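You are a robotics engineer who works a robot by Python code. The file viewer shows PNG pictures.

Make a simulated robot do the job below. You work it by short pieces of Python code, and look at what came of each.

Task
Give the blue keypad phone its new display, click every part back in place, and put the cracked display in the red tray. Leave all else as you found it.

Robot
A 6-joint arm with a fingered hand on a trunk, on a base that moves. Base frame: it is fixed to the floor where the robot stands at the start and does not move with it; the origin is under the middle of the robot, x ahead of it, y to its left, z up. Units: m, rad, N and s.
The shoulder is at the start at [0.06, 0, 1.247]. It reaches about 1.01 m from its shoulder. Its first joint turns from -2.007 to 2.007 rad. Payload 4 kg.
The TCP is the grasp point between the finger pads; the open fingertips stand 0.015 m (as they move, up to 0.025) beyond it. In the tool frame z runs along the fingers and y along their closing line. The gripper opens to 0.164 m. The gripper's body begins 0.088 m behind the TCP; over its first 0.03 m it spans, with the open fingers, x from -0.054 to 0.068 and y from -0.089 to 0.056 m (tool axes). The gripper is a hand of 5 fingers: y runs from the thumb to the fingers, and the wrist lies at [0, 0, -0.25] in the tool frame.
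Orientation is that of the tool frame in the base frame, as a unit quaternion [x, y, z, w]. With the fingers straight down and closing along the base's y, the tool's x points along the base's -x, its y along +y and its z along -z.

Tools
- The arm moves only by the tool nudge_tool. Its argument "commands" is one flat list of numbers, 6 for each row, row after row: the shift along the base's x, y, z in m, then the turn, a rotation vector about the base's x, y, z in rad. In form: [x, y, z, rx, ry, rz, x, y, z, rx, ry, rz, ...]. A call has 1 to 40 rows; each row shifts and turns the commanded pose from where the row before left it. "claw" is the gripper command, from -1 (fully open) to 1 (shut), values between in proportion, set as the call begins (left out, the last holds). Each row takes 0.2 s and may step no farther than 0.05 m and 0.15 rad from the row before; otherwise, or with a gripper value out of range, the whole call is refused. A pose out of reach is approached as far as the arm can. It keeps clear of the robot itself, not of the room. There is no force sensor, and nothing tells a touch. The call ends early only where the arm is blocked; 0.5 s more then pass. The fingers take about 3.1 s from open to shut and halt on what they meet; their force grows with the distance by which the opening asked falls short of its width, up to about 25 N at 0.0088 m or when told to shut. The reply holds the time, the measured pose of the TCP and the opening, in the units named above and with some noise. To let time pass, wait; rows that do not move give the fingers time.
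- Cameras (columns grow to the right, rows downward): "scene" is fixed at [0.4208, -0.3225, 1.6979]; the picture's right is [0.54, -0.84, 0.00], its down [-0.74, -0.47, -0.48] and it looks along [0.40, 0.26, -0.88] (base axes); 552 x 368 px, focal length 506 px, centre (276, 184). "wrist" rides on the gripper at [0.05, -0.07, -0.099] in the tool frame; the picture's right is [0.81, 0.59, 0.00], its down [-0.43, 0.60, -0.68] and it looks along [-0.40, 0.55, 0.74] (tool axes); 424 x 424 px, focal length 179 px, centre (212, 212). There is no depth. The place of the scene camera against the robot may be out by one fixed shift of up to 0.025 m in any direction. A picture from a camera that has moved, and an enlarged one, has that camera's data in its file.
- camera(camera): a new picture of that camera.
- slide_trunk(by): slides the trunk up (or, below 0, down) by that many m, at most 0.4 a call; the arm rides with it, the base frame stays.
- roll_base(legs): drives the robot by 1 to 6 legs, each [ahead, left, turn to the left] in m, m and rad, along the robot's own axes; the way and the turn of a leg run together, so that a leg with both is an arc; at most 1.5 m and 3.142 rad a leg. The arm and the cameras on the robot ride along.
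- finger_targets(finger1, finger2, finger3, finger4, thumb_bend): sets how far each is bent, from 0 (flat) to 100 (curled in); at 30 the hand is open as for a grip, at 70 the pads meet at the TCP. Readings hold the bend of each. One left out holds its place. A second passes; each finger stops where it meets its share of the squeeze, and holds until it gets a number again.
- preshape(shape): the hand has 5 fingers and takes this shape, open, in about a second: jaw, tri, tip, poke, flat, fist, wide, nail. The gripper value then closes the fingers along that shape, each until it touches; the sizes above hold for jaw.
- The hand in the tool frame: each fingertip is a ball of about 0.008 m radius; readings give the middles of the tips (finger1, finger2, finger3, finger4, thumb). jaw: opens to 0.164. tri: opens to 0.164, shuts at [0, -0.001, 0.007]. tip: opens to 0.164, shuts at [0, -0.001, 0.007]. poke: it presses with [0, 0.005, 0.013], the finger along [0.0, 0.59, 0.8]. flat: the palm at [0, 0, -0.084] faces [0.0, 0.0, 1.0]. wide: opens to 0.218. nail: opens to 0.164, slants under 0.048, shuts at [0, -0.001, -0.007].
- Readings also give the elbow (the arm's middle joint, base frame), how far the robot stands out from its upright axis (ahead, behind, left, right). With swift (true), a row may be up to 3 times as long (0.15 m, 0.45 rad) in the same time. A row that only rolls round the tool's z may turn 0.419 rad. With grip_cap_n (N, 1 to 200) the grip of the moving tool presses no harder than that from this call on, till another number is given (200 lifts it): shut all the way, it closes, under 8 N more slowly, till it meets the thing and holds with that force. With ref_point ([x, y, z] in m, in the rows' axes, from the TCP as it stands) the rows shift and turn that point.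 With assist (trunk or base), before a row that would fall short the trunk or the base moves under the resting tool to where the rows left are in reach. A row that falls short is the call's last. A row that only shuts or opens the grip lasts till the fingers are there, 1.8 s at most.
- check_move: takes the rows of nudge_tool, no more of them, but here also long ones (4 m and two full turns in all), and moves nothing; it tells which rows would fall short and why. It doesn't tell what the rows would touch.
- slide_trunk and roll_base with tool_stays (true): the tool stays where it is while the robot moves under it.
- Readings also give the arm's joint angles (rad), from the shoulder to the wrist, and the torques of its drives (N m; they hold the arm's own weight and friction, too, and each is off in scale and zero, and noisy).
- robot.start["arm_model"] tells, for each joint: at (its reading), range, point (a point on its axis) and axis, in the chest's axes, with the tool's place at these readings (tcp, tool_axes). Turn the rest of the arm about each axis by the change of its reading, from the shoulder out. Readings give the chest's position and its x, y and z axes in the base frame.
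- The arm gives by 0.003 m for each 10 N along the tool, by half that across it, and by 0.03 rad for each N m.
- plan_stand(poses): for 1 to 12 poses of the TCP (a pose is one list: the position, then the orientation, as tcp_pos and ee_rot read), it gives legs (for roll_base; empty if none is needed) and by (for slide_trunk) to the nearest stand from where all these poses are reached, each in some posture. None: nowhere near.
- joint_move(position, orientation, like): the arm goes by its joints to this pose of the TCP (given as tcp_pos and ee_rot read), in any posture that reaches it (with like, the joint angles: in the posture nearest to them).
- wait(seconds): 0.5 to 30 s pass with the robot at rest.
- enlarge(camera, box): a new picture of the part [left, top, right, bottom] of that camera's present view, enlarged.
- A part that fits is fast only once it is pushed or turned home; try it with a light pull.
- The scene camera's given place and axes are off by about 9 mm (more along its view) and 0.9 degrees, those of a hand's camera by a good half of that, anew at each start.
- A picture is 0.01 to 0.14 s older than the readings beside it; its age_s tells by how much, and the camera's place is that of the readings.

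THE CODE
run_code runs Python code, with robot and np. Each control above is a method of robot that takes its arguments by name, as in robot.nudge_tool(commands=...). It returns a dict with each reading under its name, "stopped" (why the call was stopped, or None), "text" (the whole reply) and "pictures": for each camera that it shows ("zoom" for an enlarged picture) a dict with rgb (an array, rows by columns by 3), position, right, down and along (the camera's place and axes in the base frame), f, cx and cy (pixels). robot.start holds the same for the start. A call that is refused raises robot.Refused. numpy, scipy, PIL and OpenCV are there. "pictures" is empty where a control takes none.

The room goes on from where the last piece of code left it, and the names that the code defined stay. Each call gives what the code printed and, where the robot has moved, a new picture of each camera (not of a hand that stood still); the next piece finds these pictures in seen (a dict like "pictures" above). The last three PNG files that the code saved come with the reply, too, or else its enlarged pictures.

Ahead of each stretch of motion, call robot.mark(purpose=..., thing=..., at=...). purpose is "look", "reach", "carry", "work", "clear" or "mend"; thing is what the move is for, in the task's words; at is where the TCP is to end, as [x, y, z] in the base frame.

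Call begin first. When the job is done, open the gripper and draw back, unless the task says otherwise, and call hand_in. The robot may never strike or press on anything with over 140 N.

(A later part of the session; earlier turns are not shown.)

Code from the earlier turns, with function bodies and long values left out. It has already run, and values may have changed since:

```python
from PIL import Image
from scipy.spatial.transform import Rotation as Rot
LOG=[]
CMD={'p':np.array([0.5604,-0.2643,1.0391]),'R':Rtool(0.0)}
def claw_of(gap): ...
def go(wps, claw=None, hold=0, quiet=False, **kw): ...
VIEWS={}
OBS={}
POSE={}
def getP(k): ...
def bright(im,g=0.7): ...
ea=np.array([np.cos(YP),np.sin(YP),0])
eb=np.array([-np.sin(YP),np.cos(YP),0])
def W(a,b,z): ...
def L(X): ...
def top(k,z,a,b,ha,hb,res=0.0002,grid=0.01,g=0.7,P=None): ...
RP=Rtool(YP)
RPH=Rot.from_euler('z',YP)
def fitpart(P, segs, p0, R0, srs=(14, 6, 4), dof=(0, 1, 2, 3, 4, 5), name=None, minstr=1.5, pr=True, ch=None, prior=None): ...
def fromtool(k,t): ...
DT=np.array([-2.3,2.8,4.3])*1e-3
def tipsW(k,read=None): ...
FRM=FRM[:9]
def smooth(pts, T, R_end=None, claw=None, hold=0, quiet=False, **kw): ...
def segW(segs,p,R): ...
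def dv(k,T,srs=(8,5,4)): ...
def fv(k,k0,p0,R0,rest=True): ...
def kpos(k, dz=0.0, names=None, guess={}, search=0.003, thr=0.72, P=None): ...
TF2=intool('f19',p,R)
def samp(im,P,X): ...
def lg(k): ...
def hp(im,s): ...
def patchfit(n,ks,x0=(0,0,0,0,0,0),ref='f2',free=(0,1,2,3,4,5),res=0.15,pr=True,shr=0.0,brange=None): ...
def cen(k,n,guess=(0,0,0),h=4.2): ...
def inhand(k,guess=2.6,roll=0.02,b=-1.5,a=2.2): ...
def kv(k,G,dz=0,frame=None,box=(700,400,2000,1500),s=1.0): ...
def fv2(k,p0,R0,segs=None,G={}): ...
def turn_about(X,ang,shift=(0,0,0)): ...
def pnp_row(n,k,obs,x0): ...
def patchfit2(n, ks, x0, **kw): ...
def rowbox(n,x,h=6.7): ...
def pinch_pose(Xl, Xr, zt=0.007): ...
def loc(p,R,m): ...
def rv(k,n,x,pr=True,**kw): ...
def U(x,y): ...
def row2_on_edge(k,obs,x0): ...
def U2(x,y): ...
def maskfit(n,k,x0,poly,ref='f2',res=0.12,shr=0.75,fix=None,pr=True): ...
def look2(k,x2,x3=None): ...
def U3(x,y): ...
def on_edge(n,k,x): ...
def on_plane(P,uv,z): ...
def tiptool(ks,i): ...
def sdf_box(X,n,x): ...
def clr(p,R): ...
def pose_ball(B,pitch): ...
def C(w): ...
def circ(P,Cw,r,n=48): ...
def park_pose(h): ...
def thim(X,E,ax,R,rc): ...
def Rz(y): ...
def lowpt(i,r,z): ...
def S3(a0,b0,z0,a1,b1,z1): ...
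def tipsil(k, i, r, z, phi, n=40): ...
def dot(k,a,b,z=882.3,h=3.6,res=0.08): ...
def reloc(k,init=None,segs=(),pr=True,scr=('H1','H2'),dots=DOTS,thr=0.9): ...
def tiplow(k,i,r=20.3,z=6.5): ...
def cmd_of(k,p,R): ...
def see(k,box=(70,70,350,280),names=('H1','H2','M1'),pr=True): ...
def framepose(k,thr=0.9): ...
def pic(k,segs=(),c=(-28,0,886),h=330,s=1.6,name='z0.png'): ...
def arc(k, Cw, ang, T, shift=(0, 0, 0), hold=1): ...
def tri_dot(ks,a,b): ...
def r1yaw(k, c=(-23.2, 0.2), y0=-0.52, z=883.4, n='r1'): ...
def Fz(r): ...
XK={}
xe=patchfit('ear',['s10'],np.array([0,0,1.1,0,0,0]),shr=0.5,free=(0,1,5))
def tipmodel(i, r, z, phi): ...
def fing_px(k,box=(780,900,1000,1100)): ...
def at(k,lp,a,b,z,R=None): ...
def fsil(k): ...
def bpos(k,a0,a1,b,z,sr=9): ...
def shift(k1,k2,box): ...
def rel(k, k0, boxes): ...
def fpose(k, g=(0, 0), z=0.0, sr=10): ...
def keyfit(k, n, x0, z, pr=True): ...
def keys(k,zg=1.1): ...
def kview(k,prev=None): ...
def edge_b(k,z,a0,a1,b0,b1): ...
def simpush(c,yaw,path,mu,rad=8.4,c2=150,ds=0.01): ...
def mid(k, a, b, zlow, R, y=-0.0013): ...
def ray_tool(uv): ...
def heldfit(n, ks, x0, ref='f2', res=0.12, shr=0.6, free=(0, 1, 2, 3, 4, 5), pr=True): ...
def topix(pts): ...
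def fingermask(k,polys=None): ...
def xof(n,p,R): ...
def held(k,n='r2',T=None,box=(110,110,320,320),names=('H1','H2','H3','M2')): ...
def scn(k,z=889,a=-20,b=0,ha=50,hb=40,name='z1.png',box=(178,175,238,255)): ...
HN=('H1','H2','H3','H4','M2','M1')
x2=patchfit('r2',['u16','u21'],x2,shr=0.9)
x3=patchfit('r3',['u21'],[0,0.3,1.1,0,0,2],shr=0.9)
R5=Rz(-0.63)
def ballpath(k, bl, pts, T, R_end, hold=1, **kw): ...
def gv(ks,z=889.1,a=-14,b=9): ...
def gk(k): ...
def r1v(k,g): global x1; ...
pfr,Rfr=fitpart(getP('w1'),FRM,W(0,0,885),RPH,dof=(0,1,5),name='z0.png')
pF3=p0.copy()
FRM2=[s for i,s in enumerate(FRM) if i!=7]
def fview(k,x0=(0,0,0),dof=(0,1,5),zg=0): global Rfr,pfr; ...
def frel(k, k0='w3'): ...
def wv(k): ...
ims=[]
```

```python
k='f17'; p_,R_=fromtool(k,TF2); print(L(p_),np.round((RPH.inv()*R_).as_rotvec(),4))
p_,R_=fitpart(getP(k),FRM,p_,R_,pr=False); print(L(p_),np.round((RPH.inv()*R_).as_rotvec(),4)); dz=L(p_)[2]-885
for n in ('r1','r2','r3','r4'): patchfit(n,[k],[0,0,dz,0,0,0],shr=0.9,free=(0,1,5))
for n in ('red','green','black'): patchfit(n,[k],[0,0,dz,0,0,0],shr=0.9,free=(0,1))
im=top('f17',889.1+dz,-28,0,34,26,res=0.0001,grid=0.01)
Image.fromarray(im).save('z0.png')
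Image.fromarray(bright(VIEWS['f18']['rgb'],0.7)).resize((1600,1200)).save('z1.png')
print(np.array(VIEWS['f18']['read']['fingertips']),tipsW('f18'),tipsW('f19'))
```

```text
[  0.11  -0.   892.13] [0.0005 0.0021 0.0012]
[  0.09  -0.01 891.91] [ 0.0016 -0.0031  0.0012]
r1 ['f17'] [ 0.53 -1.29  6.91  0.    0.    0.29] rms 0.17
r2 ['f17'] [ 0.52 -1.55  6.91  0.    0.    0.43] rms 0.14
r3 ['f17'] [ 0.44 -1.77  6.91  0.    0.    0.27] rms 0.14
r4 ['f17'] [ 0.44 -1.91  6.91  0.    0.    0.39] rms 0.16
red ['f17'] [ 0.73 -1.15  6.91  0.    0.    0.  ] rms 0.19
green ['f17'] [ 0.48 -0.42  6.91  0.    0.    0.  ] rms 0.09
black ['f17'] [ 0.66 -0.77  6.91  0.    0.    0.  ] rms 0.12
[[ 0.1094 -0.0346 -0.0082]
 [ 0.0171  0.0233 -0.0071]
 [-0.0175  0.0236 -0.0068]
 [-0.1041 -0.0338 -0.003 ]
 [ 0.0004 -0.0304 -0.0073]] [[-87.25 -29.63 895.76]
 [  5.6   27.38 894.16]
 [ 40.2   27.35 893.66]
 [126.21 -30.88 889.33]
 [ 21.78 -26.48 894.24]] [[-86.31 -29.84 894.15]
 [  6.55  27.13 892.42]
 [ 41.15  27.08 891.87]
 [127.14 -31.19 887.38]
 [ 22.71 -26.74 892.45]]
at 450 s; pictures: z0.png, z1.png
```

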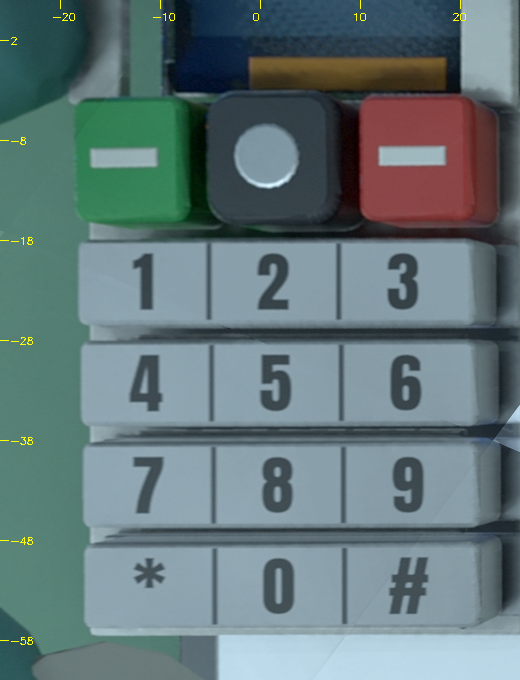

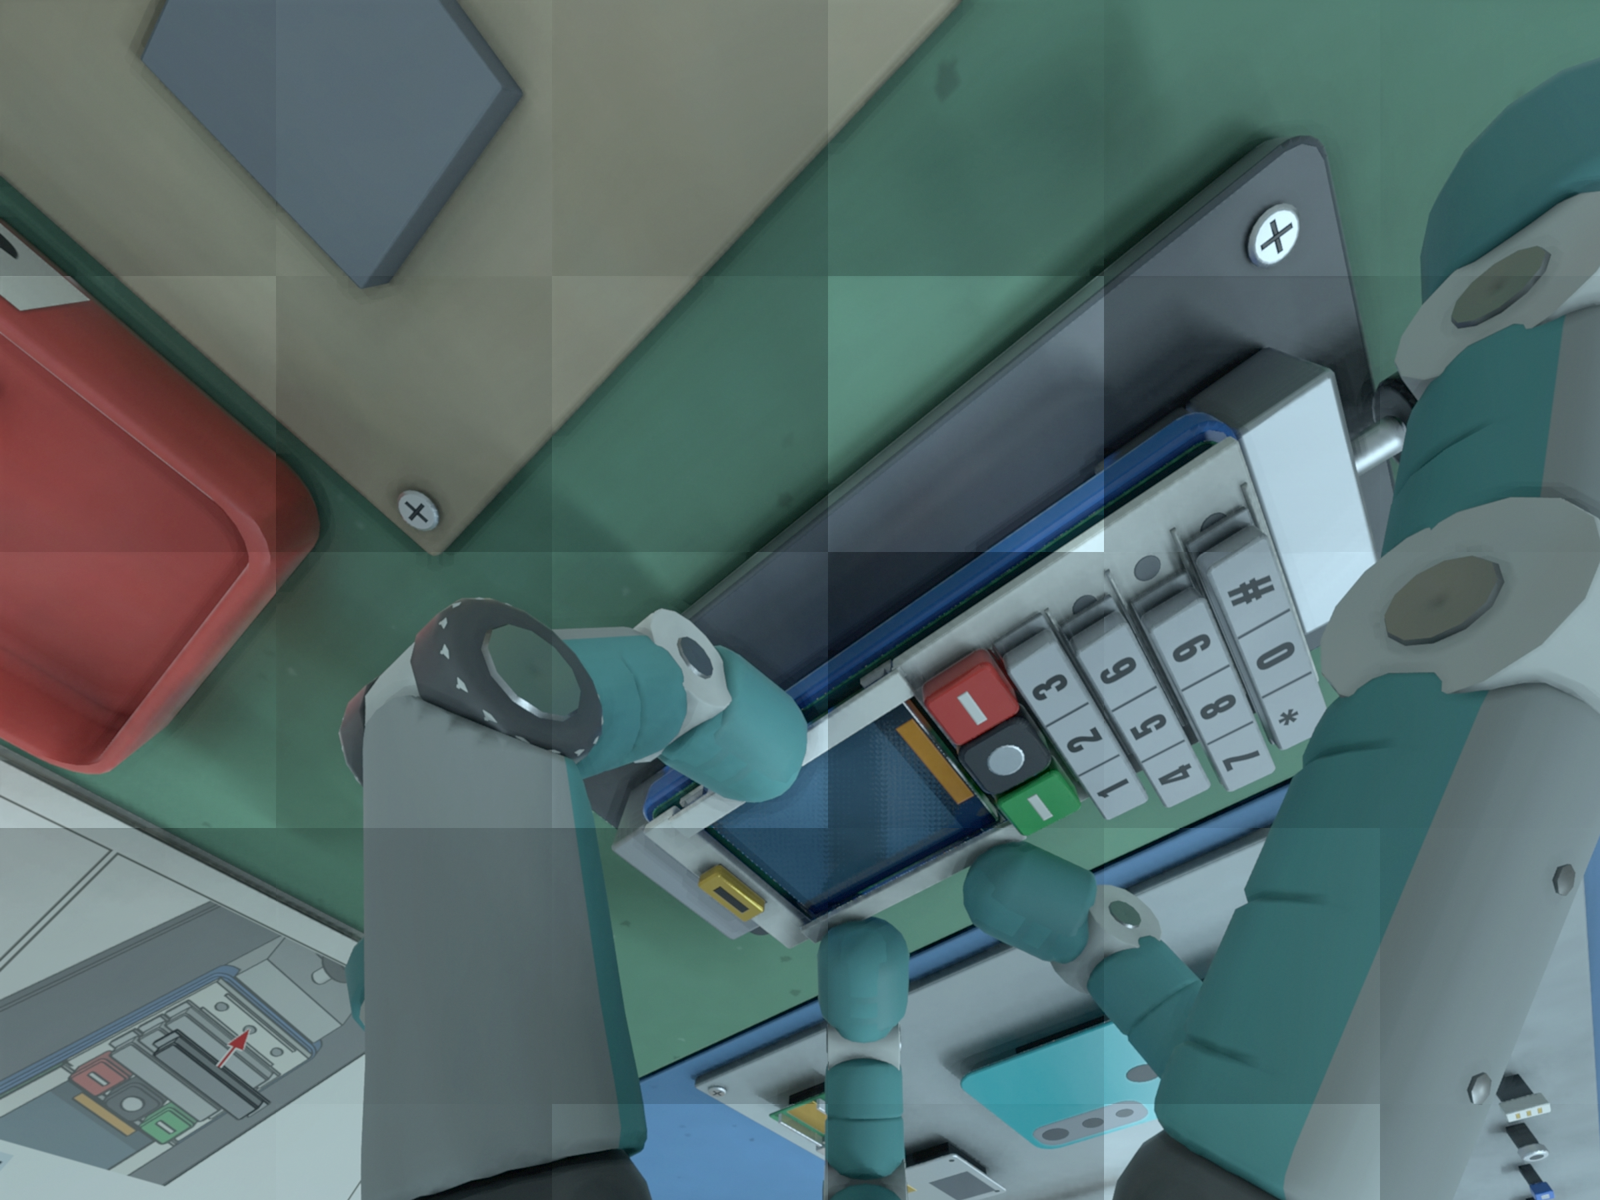

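```python
robot.mark(purpose='clear',thing='key frame',at=list(pF3+[0,0,0.025]))
go([(pF3+[0,0,0.0004],None,0.0008)],quiet=True)
go([],claw=claw_of(0.053),hold=3,quiet=True)
k='u25'; bl2=DT+np.array([0.0321,0.0437,0.0066])
pA=at(k,bl2,-10.4,11.0,901)
robot.mark(purpose='mend',thing='green key',at=list(at(k,bl2,-10.4,12.8,897)))
p0=CMD['p']
smooth([p0+[0,0,0.012],p0+[0,0,0.028]+0.15*(pA-p0)*[1,1,0]],1.4,quiet=True,grip_cap_n=25,R_end=Rz(-0.1))
smooth([pA+[0,0,0.004],pA],2.2,R_end=R5,claw=claw_of(0.094),hold=1,quiet=True)
see('w7',box=(70,70,340,300),names=HN); print(tipsW('w7')[[1,2,4]],VIEWS['w7']['read']['fingertips'][1])
gv(['u25','w7'])
```

```text
w7 t 456.9 tcp [-13.16 -44.39 912.1 ] err [-0.05  0.63 -0.63] rot [ 0.001  -0.0015  0.0008] ['H1', 'H2', 'H3', 'M2'] [0.0, 47.0, 47.0, 0.0, 47.0] [-0.09, -20.33, -0.41, -5.85, -0.21, 0.07, 0.15]
[[ -9.72  11.52 900.73]
 [ 43.52 -26.46 901.34]
 [-41.15 -88.22 901.45]] [0.0323, 0.0445, 0.0071]
at 457 s; pictures: scene, wrist, z0.png
```

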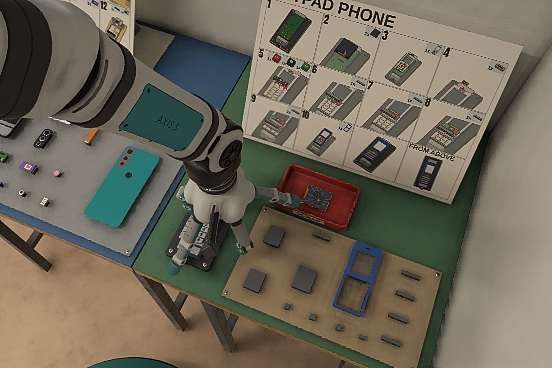

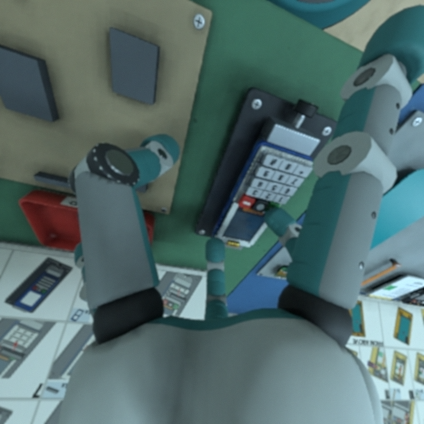

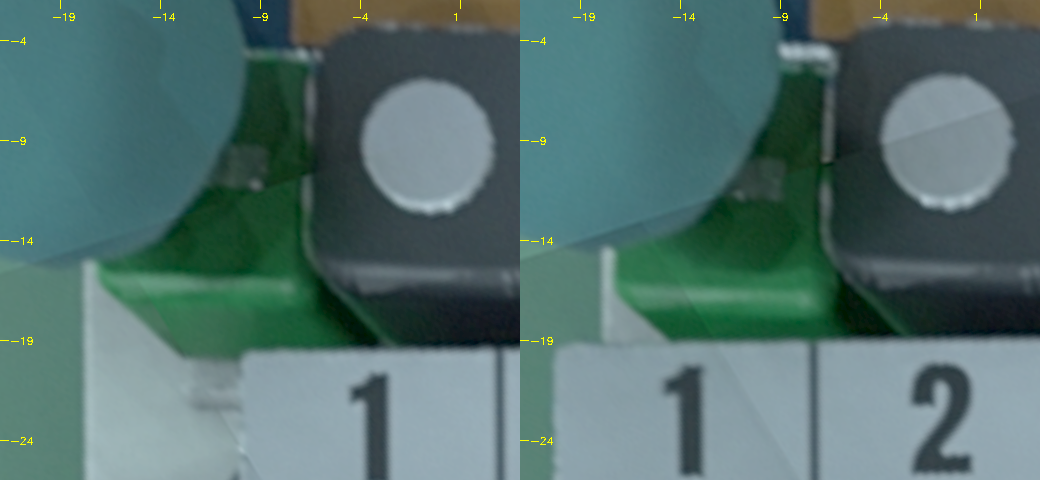

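```python
p0=CMD['p']
go([(p0-0.0007*ea+[0,0,-0.003],None,0.001),(p0-0.0007*ea+[0,0,-0.0048],None,0.0006),(p0-0.0007*ea+0.0015*eb+[0,0,-0.0048],None,0.0004)],hold=1,quiet=True)
see('w8',box=(70,70,340,300),names=HN); print(tipsW('w8')[1],VIEWS['w8']['read']['fingertips'][1])
gv(['w7','w8'])
```

```text
w8 t 459.5 tcp [-13.95 -41.96 908.47] err [-0.28  0.66 -0.57] rot [ 0.0008 -0.0009  0.0039] ['H1', 'H2', 'H3', 'M2'] [0.0, 47.0, 47.0, 0.0, 47.0] [0.41, -18.04, -0.72, -4.46, -0.2, -0.11, 0.11]
[ -9.3   13.88 898.96] [0.0313, 0.045, 0.0059]
at 460 s; pictures: scene, wrist, z0.png
```

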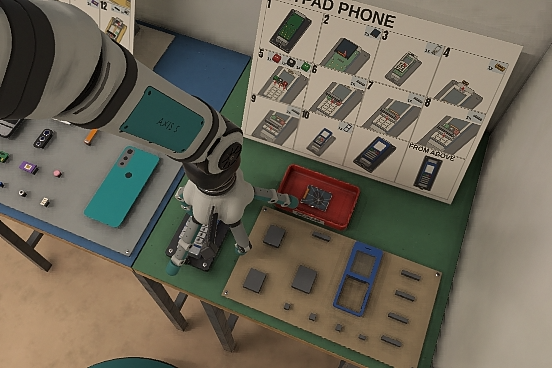

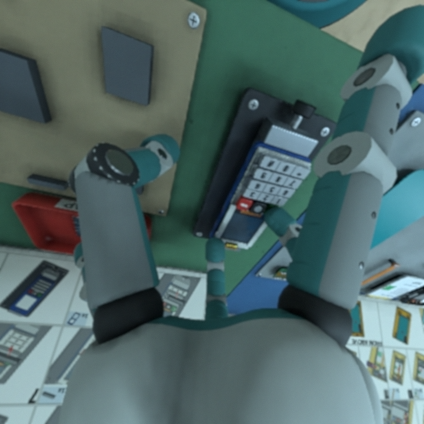

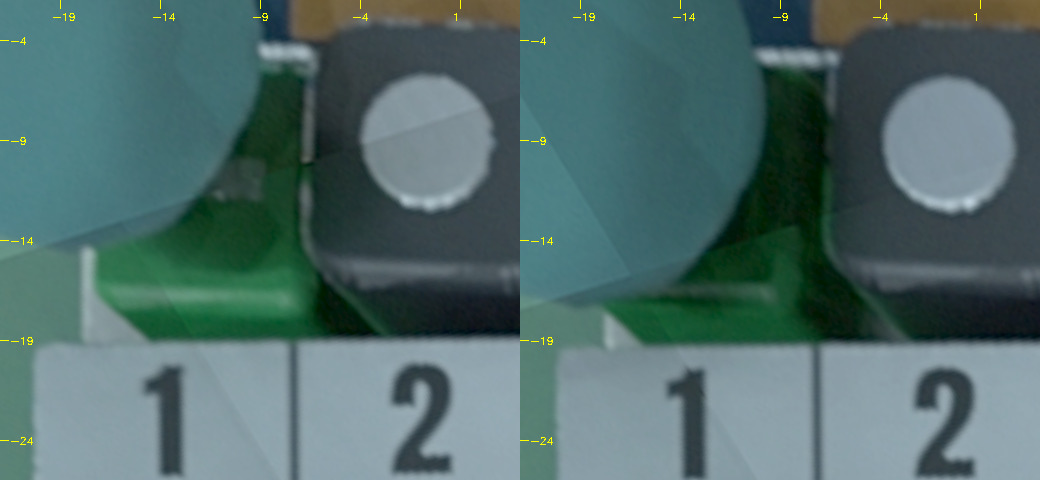

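```python
robot.mark(purpose='clear',thing='green key',at=list(CMD['p']+[0,0,0.012]))
p0=CMD['p']
go([(p0+[0,0,0.0035],None,0.0009),(p0+[0,0,0.008],None,0.003)],quiet=True)
pF=cmd_of('w2',W(20.6,1.0,887.2),POSE['w2'][1])
robot.mark(purpose='mend',thing='key frame',at=list(pF))
smooth([0.5*(CMD['p']+pF)*[1,1,0]+[0,0,CMD['p'][2]+0.002],pF+[0,0,0.024],pF+[0,0,0.005]],2.8,R_end=RP,claw=claw_of(0.051),hold=1,quiet=True)
XK['green']=np.array([-0.6,0.2,0,0,0,0.])
fview('w9',(-0.5,0.2,0)); x1=patchfit('r1',['w9'],[-0.3,0.8,0,0,0,1],shr=0.9,free=(0,1,5))
for n,x in (('r2',x2),('r3',x3)): patchfit(n,['w9'],[-0.4,0.6,1.1,0,0,x[5]],shr=0.9,free=(0,1,5),brange=(-19.3,6))
xe=patchfit('ear',['w9'],xe,free=(0,1,5),shr=0)
```

```text
w9 t 464.2 tcp [ 20.62   0.97 892.09] err [-0.69  1.58 -0.66] rot [ 0.0001 -0.0005  0.0076] ['H1', 'M2'] [0.0, 61.0, 61.0, 0.0, 52.0] [0.78, -21.78, -0.45, -5.24, -0.08, -0.07, 0.15]
[[3.27, 30.39, 893.14], [43.07, 31.49, 893.12], [23.68, -29.71, 893.02]] -0.0107
fit n 78 med 0.47 per seg [(0, 23, -0.7), (1, 7, 0.5), (2, 4, 0.7), (3, 5, 0.1), (4, 5, -0.1), (5, 4, -0.8), (6, 26, 0.1), (7, 4, 0.5)]
frame [ -0.67   0.26 885.  ] [0.     0.     0.0069] strip [ 0.52 22.09  3.92 -0.01]
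  green [-0.49  0.12  0.   -4.69]
  black [-0.22 -0.13  1.15 -3.6 ]
  red [-0.51  0.04  1.1  -8.17]
r1 ['w9'] [-0.53  0.85  0.    0.    0.    1.34] rms 0.23
r2 ['w9'] [-0.55  0.51  1.1   0.    0.    4.91] rms 0.18
r3 ['w9'] [-0.62  0.19  1.1   0.    0.    2.93] rms 0.08
ear ['w9'] [-0.28  0.5   1.1   0.    0.    0.08] rms 0.06
at 464 s; pictures: scene, wrist, z0.png
```

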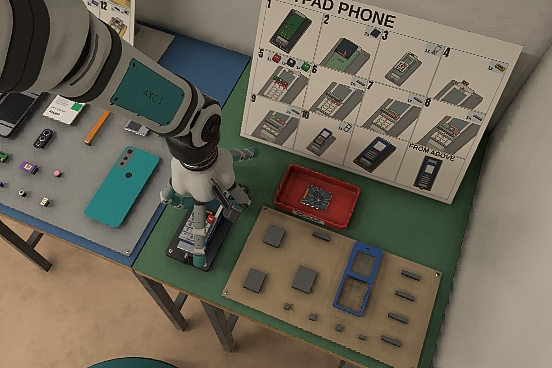

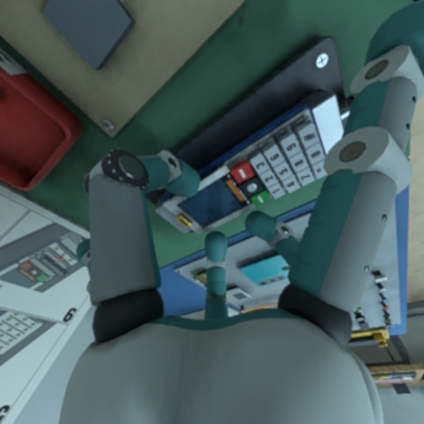

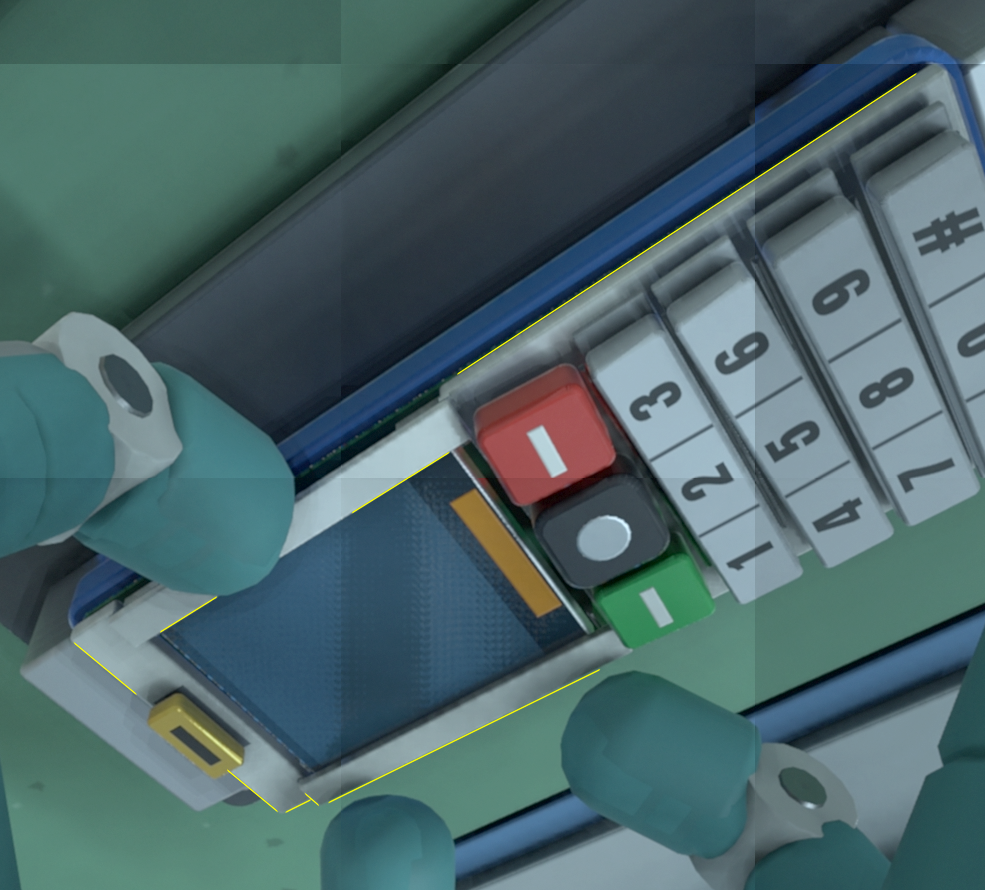

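```python
k='w9'
pF=cmd_of(k,W(20.5,0.9,887.1),POSE[k][1])
smooth([pF+[0,0,0.002],pF],1.0,hold=1,quiet=True)
r=go([],claw=1,hold=5,grip_cap_n=8,quiet=True)
fview('w10',(-0.6,0.25,0)); frel('w10','w9')
```

```text
w10 t 467.2 tcp [ 20.33   1.4  887.07] err [-0.32  1.36 -0.03] rot [ 0.     -0.0005  0.0085] ['H1', 'M2'] [18.0, 64.0, 64.0, 18.0, 52.0] [0.38, -21.01, -0.84, -5.3, -0.15, -0.02, 0.12]
[[4.21, 29.25, 890.12], [40.91, 29.5, 890.6], [22.54, -27.48, 890.4]] -0.0003
fit n 75 med 0.33 per seg [(0, 20, -1.1), (1, 7, 0.1), (2, 4, 0.4), (3, 5, 0.1), (4, 5, -0.3), (5, 4, -0.2), (6, 26, 0.1), (7, 4, 1.4)]
frame [ -0.75   0.27 885.  ] [0.    0.    0.007] strip [ 0.49 22.08  3.92 -0.01]
  green [-0.5   0.09  0.   -4.66]
  black [-0.21 -0.15  1.15 -2.8 ]
  red [-0.51  0.04  1.1  -7.85]
  railR (0.0, 0.05, 0.99);  endR (0.05, -0.05, 0.95);  endL (-0.05, -0.05, 0.94);  plate (0.05, 0.0, 0.98);  strip (0.0, 0.0, 0.99);  3 (0.0, 0.05, 1.0);  6 (0.0, 0.0, 0.97);  green (0.0, 0.0, 1.0);  black (0.0, 0.0, 1.0);  ear (-0.05, -0.05, 1.0);
at 467 s; pictures: scene, wrist, z0.png
```

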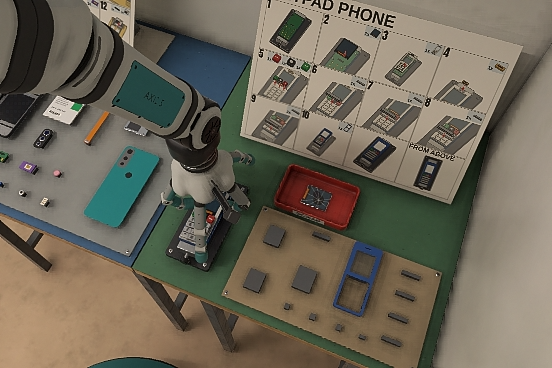

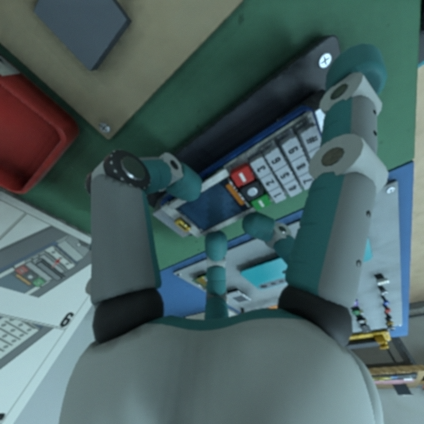

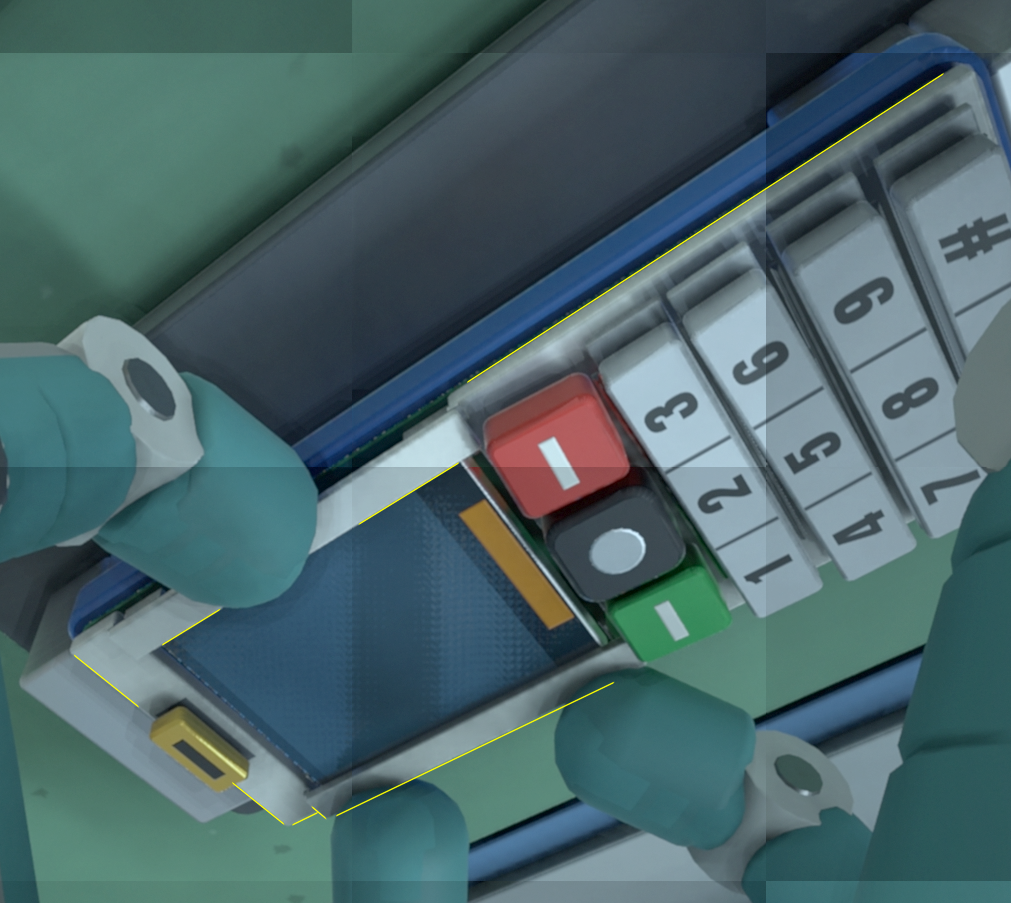

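```python
pF4=CMD['p'].copy()
robot.mark(purpose='mend',thing='key frame',at=list(pF4+[0,0,0.0036]))
go([(pF4+[0,0,0.0036],None,0.0004)],hold=1,quiet=True)
def wv(k,k0='w10',x0=(-0.7,0.27,0)):
    global pfr,Rfr
    see(k,box=(70,40,350,290),names=('H1','M2')); print(tipsW(k)[[1,2,4]].tolist()); frel(k,k0)
    dz=L(POSE[k][0])[2]-L(POSE['w10'][0])[2]; print('hand up',round(dz,2))
    pic(k,segW(FRM2,W(-0.7,0.27,885),RPH*Rot.from_rotvec([0,0,0.007])),c=(-5,0,885),h=560,s=1)
wv('w11')
```

```text
w11 t 469.5 tcp [ 20.83   1.56 890.2 ] err [-0.13  0.7  -0.76] rot [ 0.0001 -0.0006  0.0088] ['H1', 'M2'] [18.0, 64.0, 64.0, 19.0, 52.0] [-0.04, -21.5, -0.53, -5.58, -0.12, 0.02, 0.16]
[[4.7, 29.4, 893.25], [41.4, 29.66, 893.73], [23.34, -26.42, 893.82]]
  railR (1.15, 1.65, 0.94);  endR (2.5, 1.5, 0.92);  endL (2.5, 2.5, 0.77);  plate (-0.35, 1.3, 0.94);  strip (0.05, 0.05, 0.98);  3 (0.55, 0.6, 0.99);  6 (-0.15, 0.4, 0.98);  green (0.7, 2.45, 0.99);  black (0.4, 1.35, 0.98);  ear (1.35, 1.3, 0.99);
hand up 3.13
at 470 s; pictures: scene, wrist, z0.png
```

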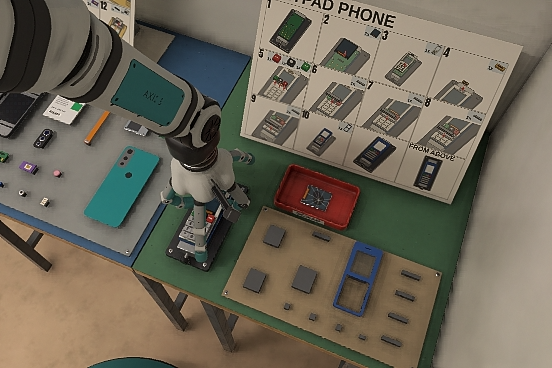

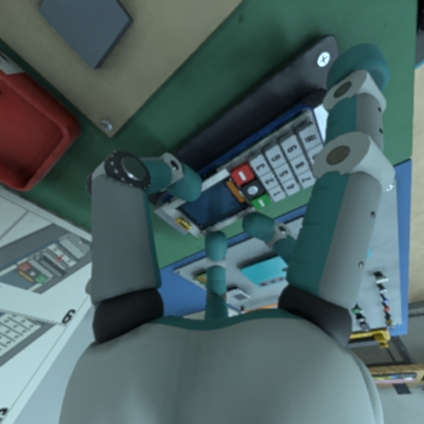

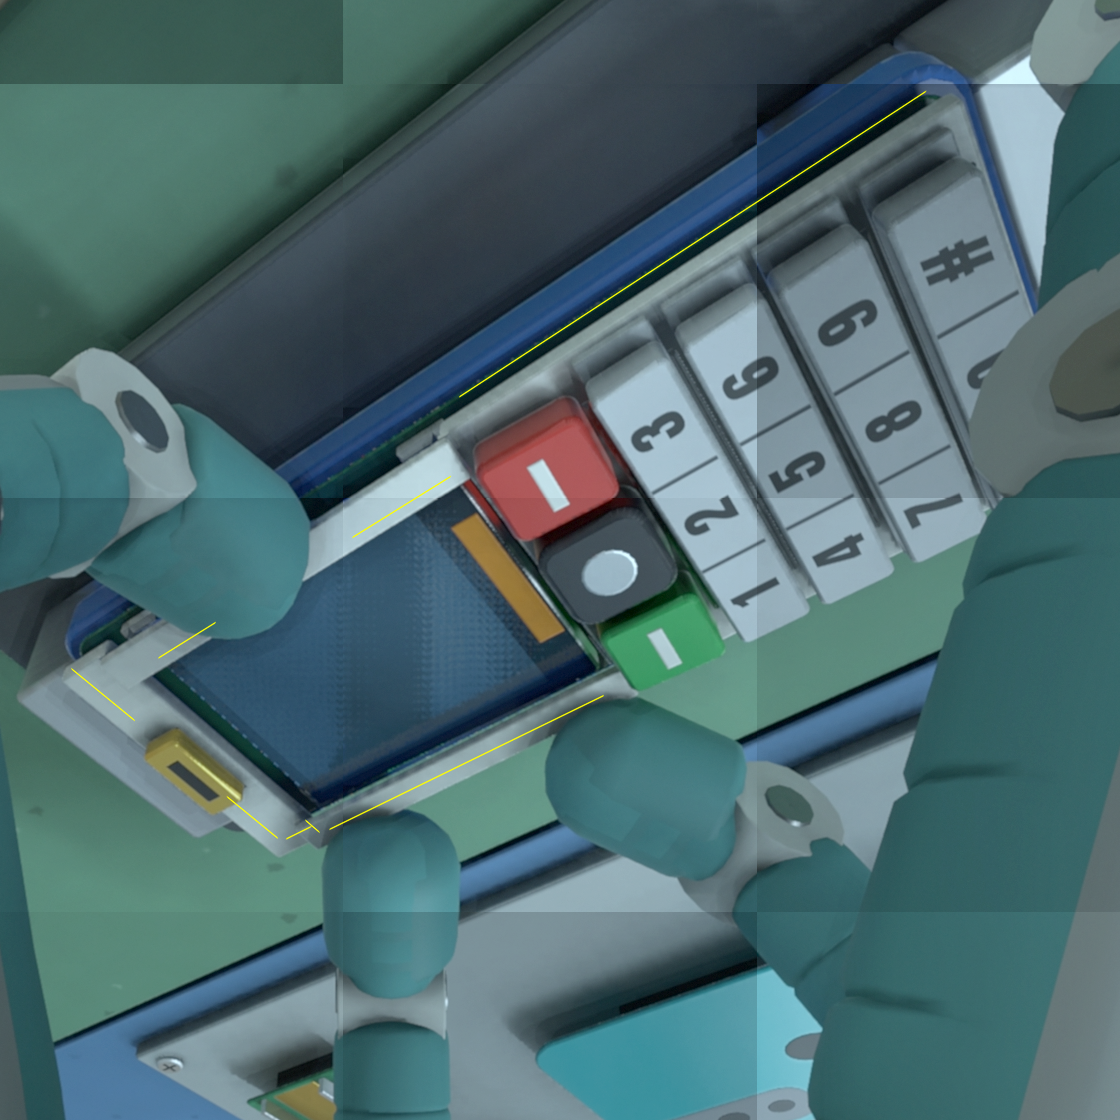

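```python
robot.mark(purpose='work',thing='key frame',at=list(pF4+[0,0,-0.0005]))
go([(pF4+[0,0,-0.0004],None,0.0004)],hold=1,quiet=True)
wv('w12')
```

```text
w12 t 471.9 tcp [ 20.41   1.08 887.48] err [0.13 0.86 0.43] rot [-0.0001 -0.0006  0.0083] ['H1', 'M2'] [18.0, 64.0, 64.0, 19.0, 52.0] [-0.16, -20.19, -0.44, -5.67, -0.31, -0.32, 0.2]
[[4.29, 28.93, 890.53], [40.99, 29.17, 891.01], [22.7, -26.7, 892.11]]
  railR (0.1, 0.05, 0.98);  endR (0.15, -0.2, 0.93);  endL (0.3, -0.1, 0.97);  plate (-0.35, -0.05, 0.96);  strip (0.0, 0.0, 0.99);  3 (0.3, 0.25, 1.0);  6 (-0.15, -0.5, 0.99);  green (0.25, 1.05, 1.0);  black (0.0, 0.35, 1.0);  ear (-0.4, -0.25, 1.0);
hand up 0.41
at 472 s; pictures: scene, wrist, z0.png
```

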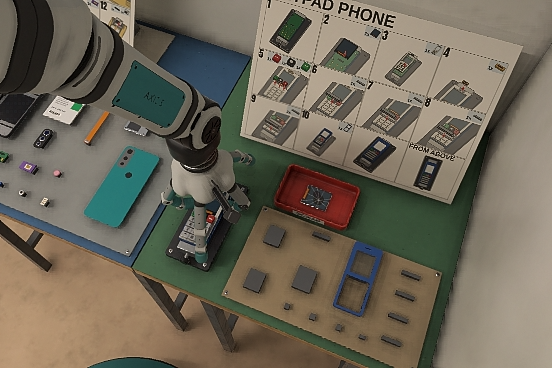

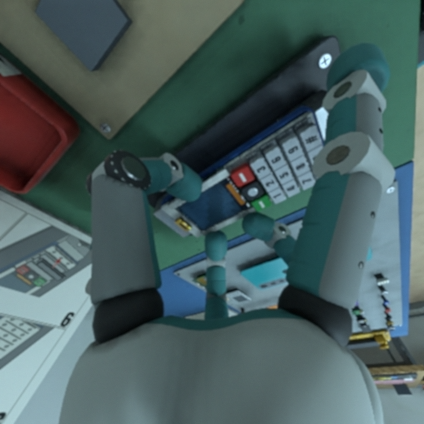

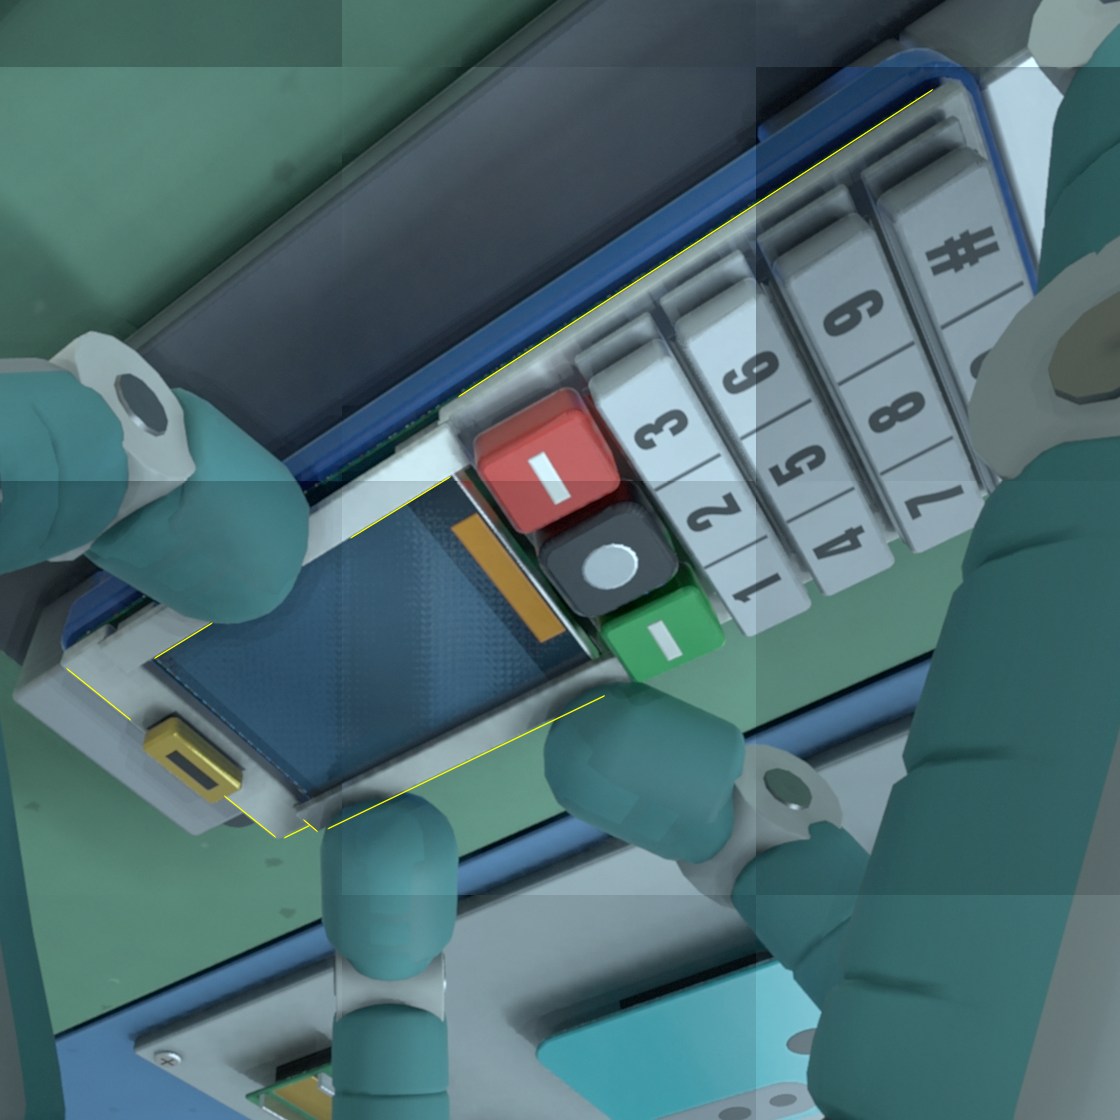

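```python
robot.mark(purpose='work',thing='key frame',at=list(pF4+[0,0,-0.004]))
go([(pF4+[0,0,-0.0035],None,0.0006)],hold=1,quiet=True,grip_cap_n=15)
wv('w13')
```

```text
w13 t 473.4 tcp [ 20.66   1.17 886.62] err [ 0.5   0.02 -0.53] rot [-0.     -0.0006  0.0071] ['H1', 'M2'] [15.0, 64.0, 64.0, 14.0, 52.0] [0.59, -19.15, -0.48, -5.25, -0.3, -0.68, 0.08]
[[4.59, 29.05, 889.65], [41.29, 29.25, 890.05], [22.94, -26.59, 891.28]]
  railR (0.2, -0.05, 0.98);  endR (-0.2, -0.25, 0.91);  endL (0.15, -0.25, 0.97);  plate (-0.15, -0.1, 0.96);  strip (0.2, -0.05, 0.98);  3 (0.5, 0.25, 1.0);  6 (0.1, -0.5, 0.97);  green (0.45, 1.05, 1.0);  black (0.25, 0.35, 0.99);  ear (-0.3, -0.35, 1.0);
hand up -0.45
at 473 s; pictures: scene, wrist, z0.png
```

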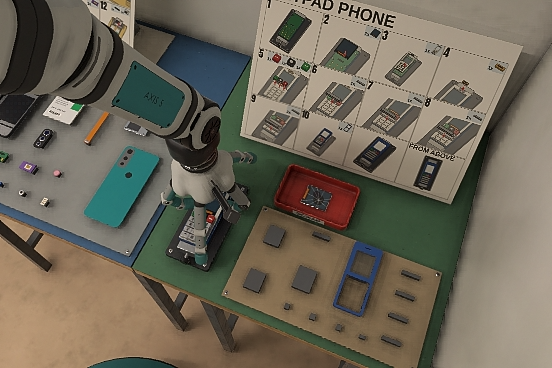

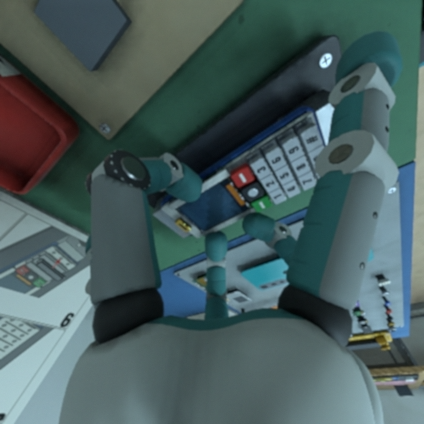

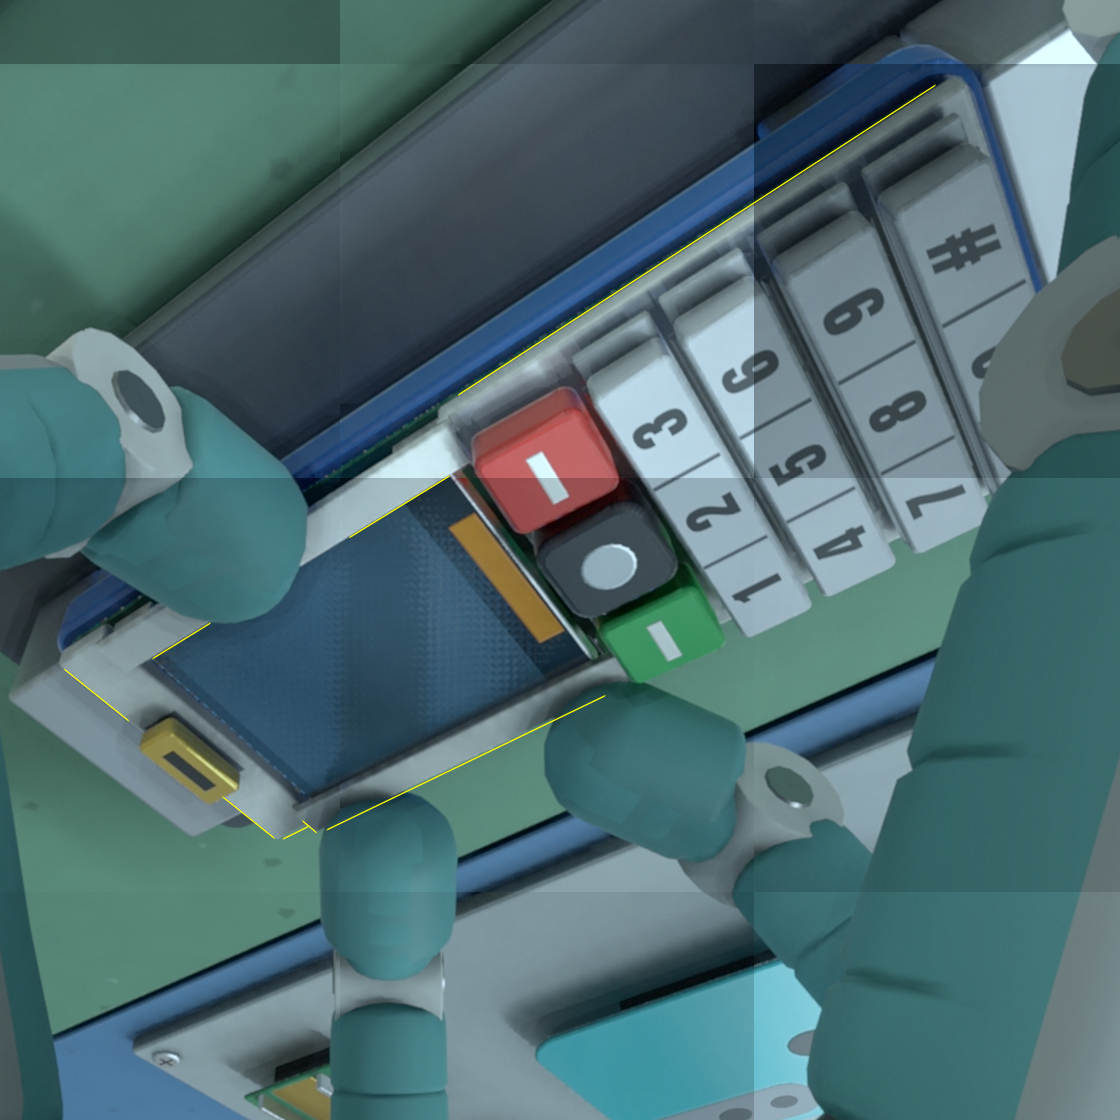

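```python
go([(pF4+[0,0,-0.0075]-0.0005*ea,None,0.0008)],hold=1,quiet=True)
wv('w14')
```

```text
w14 t 474.9 tcp [ 20.54   1.35 885.67] err [-1.07  1.47  0.27] rot [ 0.     -0.0004  0.0049] ['H1', 'M2'] [15.0, 64.0, 64.0, 14.0, 52.0] [0.62, -14.26, -0.83, -2.95, -0.21, -0.38, 0.11]
[[4.15, 29.25, 889.84], [40.65, 29.44, 890.24], [22.78, -27.3, 890.12]]
  railR (0.05, 0.0, 0.98);  endR (-0.2, -0.15, 0.92);  endL (-0.1, -0.3, 0.97);  plate (-0.3, -0.05, 0.96);  strip (0.05, 0.0, 0.99);  3 (0.35, 0.3, 0.99);  6 (-0.05, -0.5, 0.95);  green (0.3, 1.05, 1.0);  black (0.05, 0.35, 0.99);  ear (-0.45, -0.3, 1.0);
hand up -1.4
at 475 s; pictures: scene, wrist, z0.png
```

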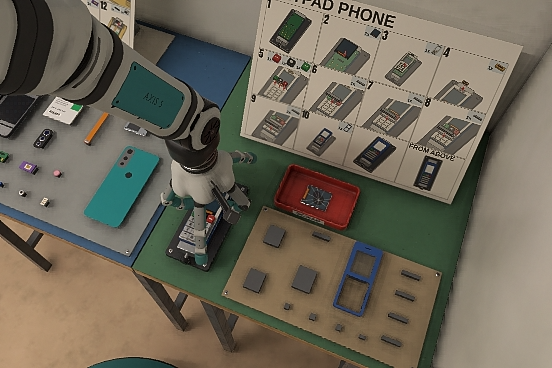

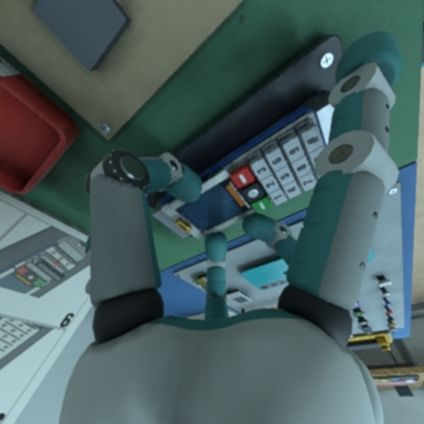

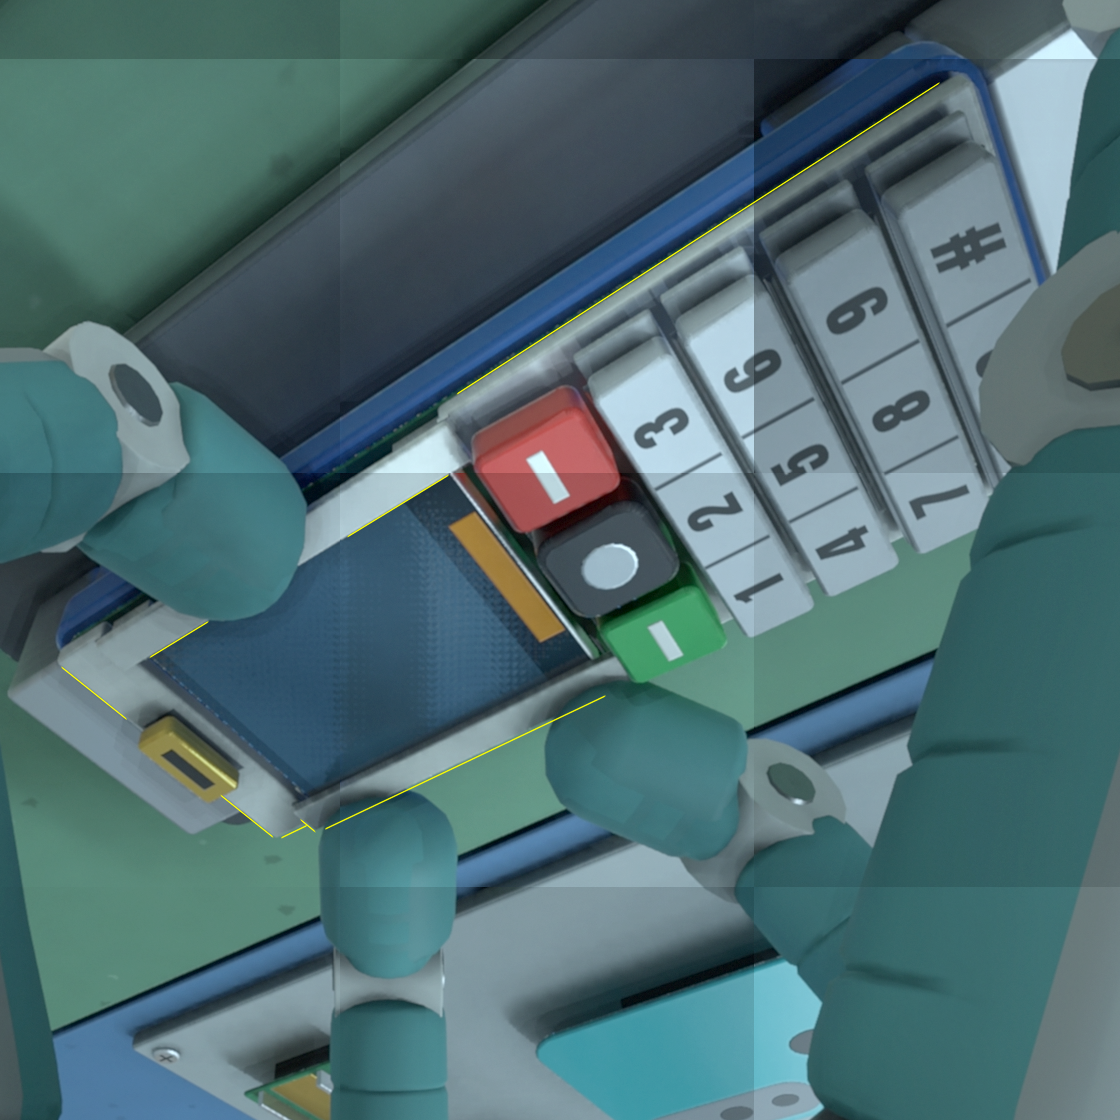

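```python
robot.mark(purpose='work',thing='key frame',at=list(pF4+[0,0,0.0023]))
go([(pF4,None,0.0015),(pF4+[0,0,0.0024],None,0.0005)],hold=1,quiet=True,grip_cap_n=8)
wv('w15')
```

```text
w15 t 477.5 tcp [ 20.91   1.   889.87] err [ 0.05  0.33 -0.12] rot [-0.     -0.0005  0.0061] ['H1', 'M2'] [17.0, 64.0, 64.0, 17.0, 53.0] [0.95, -21.32, -0.46, -6.58, -0.22, -0.15, 0.13]
[[5.52, 28.06, 893.45], [40.62, 28.08, 893.09], [22.51, -26.99, 892.32]]
  railR (0.75, -0.1, 0.93);  endR (1.4, -0.85, 0.91);  endL (2.5, 1.15, 0.73);  plate (-1.1, 0.6, 0.9);  strip (0.1, 0.0, 0.97);  3 (0.45, 0.0, 0.99);  6 (-0.15, -0.4, 0.96);  green (0.85, 2.05, 0.99);  black (0.4, 0.9, 0.94);  ear (0.65, 0.6, 0.93);
hand up 2.8
at 478 s; pictures: scene, wrist, z0.png
```

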